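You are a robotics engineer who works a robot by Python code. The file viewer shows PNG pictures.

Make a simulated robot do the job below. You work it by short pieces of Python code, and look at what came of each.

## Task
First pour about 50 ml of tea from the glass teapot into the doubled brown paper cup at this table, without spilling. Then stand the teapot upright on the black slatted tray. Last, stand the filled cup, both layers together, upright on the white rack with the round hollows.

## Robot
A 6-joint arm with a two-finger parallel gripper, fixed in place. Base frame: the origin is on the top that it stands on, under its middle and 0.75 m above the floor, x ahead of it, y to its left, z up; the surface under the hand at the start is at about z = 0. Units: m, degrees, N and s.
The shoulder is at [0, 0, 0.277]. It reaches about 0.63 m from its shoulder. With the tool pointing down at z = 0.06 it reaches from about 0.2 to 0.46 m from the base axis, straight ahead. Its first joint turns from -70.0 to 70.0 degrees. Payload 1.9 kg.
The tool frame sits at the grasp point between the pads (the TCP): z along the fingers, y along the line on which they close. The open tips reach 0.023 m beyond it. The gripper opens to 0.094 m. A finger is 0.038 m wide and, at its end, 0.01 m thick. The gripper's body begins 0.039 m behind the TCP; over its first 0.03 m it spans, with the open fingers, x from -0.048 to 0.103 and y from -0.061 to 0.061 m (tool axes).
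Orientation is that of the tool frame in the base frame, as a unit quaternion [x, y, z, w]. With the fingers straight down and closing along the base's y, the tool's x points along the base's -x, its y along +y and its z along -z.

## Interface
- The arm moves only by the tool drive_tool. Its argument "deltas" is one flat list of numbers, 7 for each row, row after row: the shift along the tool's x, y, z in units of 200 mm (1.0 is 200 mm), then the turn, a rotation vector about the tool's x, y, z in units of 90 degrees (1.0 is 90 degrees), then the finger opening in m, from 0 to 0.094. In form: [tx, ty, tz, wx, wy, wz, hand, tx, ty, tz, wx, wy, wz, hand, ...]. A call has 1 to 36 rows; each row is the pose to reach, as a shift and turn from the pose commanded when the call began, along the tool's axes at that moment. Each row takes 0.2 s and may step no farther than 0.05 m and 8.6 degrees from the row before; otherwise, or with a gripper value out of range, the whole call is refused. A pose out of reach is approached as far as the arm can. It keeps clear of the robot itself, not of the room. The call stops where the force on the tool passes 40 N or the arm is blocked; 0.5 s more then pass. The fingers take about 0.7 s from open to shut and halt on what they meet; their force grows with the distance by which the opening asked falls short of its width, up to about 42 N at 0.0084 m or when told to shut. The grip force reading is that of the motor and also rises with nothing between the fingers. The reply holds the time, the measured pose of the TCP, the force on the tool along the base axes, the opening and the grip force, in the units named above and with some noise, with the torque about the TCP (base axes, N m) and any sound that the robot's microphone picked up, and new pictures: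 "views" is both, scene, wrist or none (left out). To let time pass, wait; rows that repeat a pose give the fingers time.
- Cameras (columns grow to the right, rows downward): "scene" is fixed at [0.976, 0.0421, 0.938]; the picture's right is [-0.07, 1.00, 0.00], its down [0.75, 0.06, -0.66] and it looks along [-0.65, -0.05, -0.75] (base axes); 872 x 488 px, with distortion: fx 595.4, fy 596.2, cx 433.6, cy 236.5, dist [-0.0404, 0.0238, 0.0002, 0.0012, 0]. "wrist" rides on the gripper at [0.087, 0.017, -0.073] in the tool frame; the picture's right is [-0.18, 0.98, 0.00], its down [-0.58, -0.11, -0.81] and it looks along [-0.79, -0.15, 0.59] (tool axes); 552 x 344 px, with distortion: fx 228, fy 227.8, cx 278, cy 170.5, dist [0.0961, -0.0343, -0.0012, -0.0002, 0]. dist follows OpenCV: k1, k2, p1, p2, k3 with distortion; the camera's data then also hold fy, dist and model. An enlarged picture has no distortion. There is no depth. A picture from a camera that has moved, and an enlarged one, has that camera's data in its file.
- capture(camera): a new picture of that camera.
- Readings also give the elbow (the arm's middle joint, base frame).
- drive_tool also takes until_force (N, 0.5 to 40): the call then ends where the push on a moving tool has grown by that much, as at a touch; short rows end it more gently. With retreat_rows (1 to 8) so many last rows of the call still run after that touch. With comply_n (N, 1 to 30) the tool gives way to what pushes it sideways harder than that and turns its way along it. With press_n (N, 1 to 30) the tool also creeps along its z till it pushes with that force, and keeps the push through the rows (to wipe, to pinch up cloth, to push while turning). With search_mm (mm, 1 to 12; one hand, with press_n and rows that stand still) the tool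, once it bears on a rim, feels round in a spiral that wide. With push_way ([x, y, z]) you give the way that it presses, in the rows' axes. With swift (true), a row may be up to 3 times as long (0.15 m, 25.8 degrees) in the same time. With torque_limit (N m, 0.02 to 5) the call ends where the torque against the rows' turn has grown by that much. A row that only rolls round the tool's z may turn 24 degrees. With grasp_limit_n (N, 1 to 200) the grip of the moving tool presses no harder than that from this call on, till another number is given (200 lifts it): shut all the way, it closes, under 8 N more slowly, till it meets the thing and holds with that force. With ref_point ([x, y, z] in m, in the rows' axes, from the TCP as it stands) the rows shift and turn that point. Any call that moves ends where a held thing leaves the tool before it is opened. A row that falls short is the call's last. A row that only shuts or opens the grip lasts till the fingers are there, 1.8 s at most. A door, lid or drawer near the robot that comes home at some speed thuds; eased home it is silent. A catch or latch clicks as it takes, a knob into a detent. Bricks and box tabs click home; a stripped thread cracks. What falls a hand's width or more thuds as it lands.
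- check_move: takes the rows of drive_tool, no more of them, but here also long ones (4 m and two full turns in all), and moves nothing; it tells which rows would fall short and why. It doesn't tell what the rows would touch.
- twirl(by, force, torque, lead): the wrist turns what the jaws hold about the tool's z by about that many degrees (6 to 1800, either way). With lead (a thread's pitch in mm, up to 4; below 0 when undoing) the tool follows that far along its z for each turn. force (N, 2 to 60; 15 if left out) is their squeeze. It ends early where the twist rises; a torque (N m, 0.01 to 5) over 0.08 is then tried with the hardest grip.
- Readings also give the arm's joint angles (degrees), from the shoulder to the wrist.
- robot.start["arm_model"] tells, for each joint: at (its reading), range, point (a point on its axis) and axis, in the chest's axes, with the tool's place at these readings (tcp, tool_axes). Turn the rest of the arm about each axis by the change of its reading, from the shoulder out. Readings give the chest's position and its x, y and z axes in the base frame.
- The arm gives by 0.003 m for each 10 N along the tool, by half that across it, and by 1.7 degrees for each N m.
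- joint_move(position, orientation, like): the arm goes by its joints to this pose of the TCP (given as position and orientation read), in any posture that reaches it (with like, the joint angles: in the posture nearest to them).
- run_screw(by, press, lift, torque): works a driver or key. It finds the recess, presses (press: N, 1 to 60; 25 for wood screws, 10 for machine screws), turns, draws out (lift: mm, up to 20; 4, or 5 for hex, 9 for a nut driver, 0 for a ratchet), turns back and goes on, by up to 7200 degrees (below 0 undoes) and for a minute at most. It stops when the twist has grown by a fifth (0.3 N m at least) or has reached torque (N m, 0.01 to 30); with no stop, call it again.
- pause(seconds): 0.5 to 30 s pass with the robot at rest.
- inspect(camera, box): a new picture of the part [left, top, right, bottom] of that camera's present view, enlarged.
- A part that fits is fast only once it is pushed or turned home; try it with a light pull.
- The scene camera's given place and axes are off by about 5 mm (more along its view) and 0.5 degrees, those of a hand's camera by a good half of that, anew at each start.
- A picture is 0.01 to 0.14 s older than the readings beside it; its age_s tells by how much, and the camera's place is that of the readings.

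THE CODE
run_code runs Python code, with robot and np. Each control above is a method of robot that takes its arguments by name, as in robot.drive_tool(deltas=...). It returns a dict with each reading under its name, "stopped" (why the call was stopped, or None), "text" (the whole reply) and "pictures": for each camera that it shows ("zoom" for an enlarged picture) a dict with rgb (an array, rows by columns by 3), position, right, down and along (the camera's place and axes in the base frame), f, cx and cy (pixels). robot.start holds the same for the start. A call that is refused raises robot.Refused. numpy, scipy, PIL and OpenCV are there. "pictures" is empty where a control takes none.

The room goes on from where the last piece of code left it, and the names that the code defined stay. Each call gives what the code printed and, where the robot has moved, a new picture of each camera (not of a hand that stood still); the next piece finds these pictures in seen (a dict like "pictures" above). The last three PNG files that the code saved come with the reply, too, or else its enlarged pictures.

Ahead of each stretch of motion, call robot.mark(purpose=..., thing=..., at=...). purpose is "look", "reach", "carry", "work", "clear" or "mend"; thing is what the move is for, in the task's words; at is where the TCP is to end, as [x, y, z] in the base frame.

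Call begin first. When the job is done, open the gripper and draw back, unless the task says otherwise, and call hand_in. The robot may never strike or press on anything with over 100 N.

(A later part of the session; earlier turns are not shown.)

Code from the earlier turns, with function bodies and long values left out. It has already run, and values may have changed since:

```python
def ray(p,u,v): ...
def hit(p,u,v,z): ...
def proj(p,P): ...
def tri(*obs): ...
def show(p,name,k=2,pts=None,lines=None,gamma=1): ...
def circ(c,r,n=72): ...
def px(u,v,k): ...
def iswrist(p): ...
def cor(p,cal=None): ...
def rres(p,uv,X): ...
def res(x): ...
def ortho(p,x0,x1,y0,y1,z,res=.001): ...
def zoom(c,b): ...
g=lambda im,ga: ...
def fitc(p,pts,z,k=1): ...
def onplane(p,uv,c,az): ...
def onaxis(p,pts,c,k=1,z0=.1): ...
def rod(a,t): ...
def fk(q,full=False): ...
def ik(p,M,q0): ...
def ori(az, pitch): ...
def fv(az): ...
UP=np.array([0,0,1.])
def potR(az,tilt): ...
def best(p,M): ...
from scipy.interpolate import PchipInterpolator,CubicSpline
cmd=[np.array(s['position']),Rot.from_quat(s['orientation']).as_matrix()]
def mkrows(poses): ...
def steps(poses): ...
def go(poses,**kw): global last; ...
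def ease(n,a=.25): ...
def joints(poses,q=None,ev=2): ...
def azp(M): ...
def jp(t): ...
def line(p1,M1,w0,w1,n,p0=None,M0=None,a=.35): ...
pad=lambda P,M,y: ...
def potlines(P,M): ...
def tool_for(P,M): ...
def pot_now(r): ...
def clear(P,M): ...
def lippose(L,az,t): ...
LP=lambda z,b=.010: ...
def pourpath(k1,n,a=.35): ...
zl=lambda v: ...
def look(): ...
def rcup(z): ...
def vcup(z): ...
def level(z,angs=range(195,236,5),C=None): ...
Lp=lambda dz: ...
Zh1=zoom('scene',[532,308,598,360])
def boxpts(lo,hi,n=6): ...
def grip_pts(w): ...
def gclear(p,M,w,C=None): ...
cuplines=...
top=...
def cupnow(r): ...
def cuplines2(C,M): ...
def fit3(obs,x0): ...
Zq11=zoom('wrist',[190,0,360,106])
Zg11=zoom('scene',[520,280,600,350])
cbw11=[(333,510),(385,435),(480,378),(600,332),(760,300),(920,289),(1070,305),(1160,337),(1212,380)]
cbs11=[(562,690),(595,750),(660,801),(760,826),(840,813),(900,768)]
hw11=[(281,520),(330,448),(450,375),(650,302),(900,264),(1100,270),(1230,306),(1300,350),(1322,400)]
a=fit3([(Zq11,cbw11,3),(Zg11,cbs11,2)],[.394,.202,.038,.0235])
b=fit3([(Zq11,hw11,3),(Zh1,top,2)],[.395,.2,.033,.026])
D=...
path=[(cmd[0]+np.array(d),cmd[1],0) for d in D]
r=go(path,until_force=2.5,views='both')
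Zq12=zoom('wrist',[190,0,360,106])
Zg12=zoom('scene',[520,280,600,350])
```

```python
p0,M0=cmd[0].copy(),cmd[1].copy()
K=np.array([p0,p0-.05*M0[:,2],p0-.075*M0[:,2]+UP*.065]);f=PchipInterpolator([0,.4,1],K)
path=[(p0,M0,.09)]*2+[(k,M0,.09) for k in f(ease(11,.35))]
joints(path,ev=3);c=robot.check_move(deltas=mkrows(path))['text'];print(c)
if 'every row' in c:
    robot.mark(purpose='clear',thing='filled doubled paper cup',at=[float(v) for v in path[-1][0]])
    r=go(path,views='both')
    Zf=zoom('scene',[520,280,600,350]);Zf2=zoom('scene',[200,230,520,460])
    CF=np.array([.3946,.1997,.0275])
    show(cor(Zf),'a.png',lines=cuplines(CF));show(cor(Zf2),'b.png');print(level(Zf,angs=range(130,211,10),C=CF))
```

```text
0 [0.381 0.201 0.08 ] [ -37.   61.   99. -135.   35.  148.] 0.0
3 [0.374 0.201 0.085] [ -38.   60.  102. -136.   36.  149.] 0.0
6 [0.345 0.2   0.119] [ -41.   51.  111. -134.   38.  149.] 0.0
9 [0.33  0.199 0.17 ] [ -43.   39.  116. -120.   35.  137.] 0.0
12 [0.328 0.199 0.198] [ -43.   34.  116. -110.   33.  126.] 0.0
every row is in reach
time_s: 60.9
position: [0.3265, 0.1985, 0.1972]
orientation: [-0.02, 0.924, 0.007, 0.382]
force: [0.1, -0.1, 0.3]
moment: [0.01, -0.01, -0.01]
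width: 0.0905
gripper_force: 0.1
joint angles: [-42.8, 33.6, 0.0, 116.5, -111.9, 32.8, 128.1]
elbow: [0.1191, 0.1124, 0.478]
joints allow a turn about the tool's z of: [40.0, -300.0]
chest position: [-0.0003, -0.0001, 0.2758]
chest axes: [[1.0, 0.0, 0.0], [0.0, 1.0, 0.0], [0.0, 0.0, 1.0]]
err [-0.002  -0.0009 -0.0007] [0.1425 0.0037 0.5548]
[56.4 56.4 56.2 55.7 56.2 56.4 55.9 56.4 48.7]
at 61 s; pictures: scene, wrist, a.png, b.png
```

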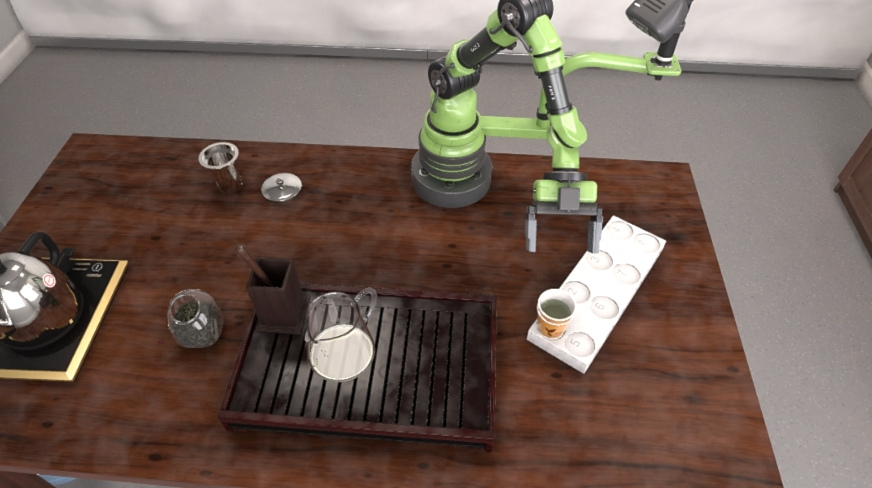

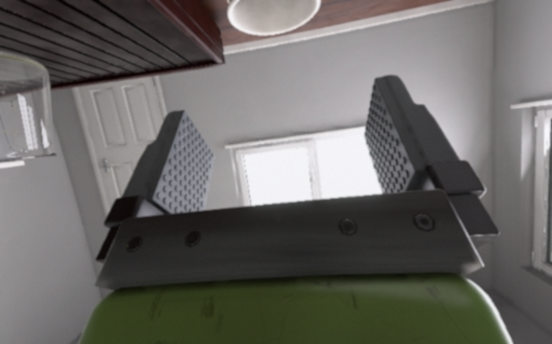

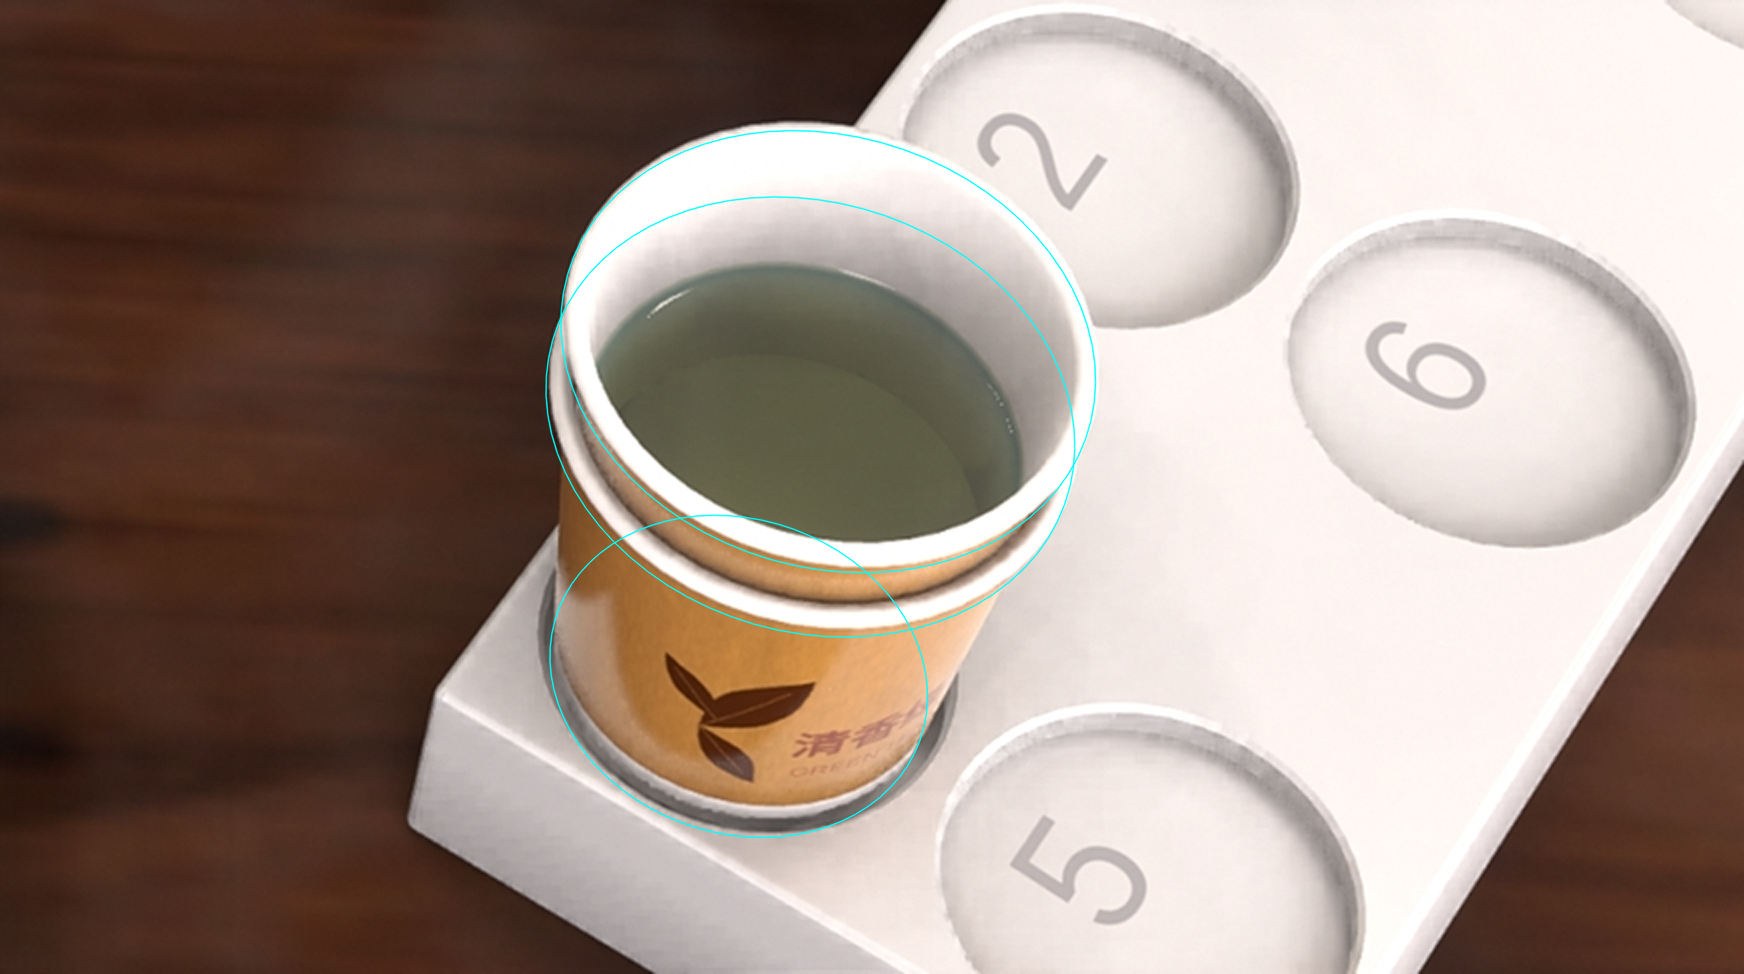

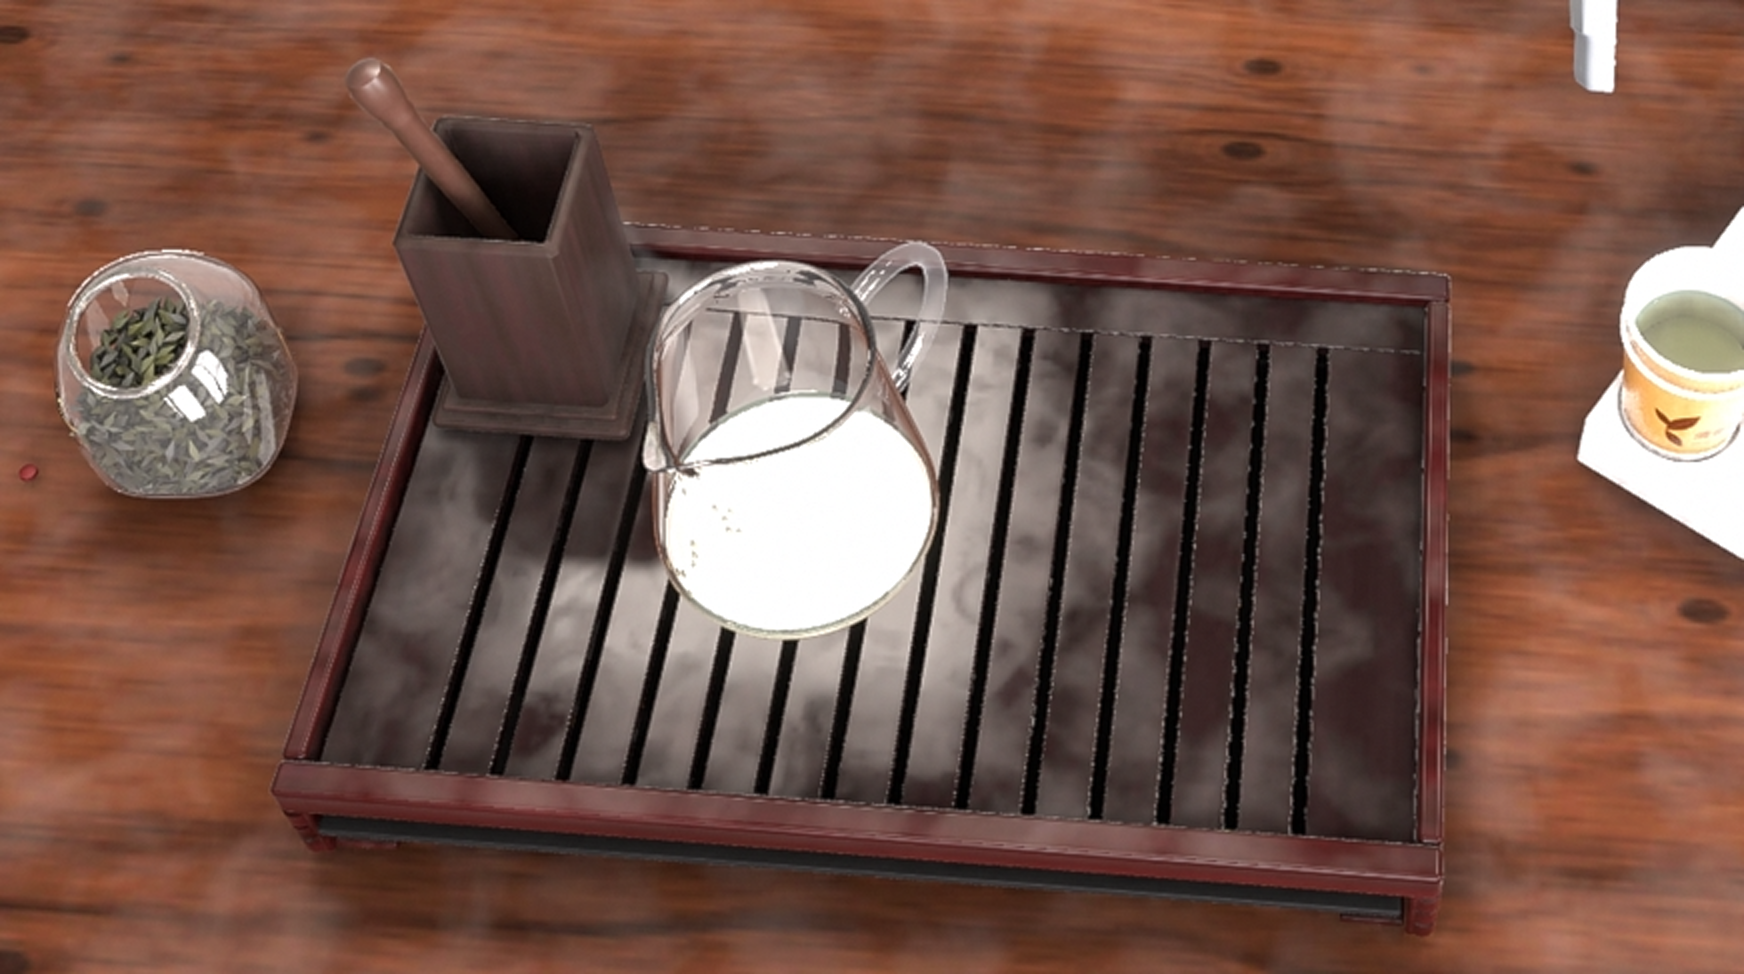

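Request:
hand_in()

```text
Handed in.
```

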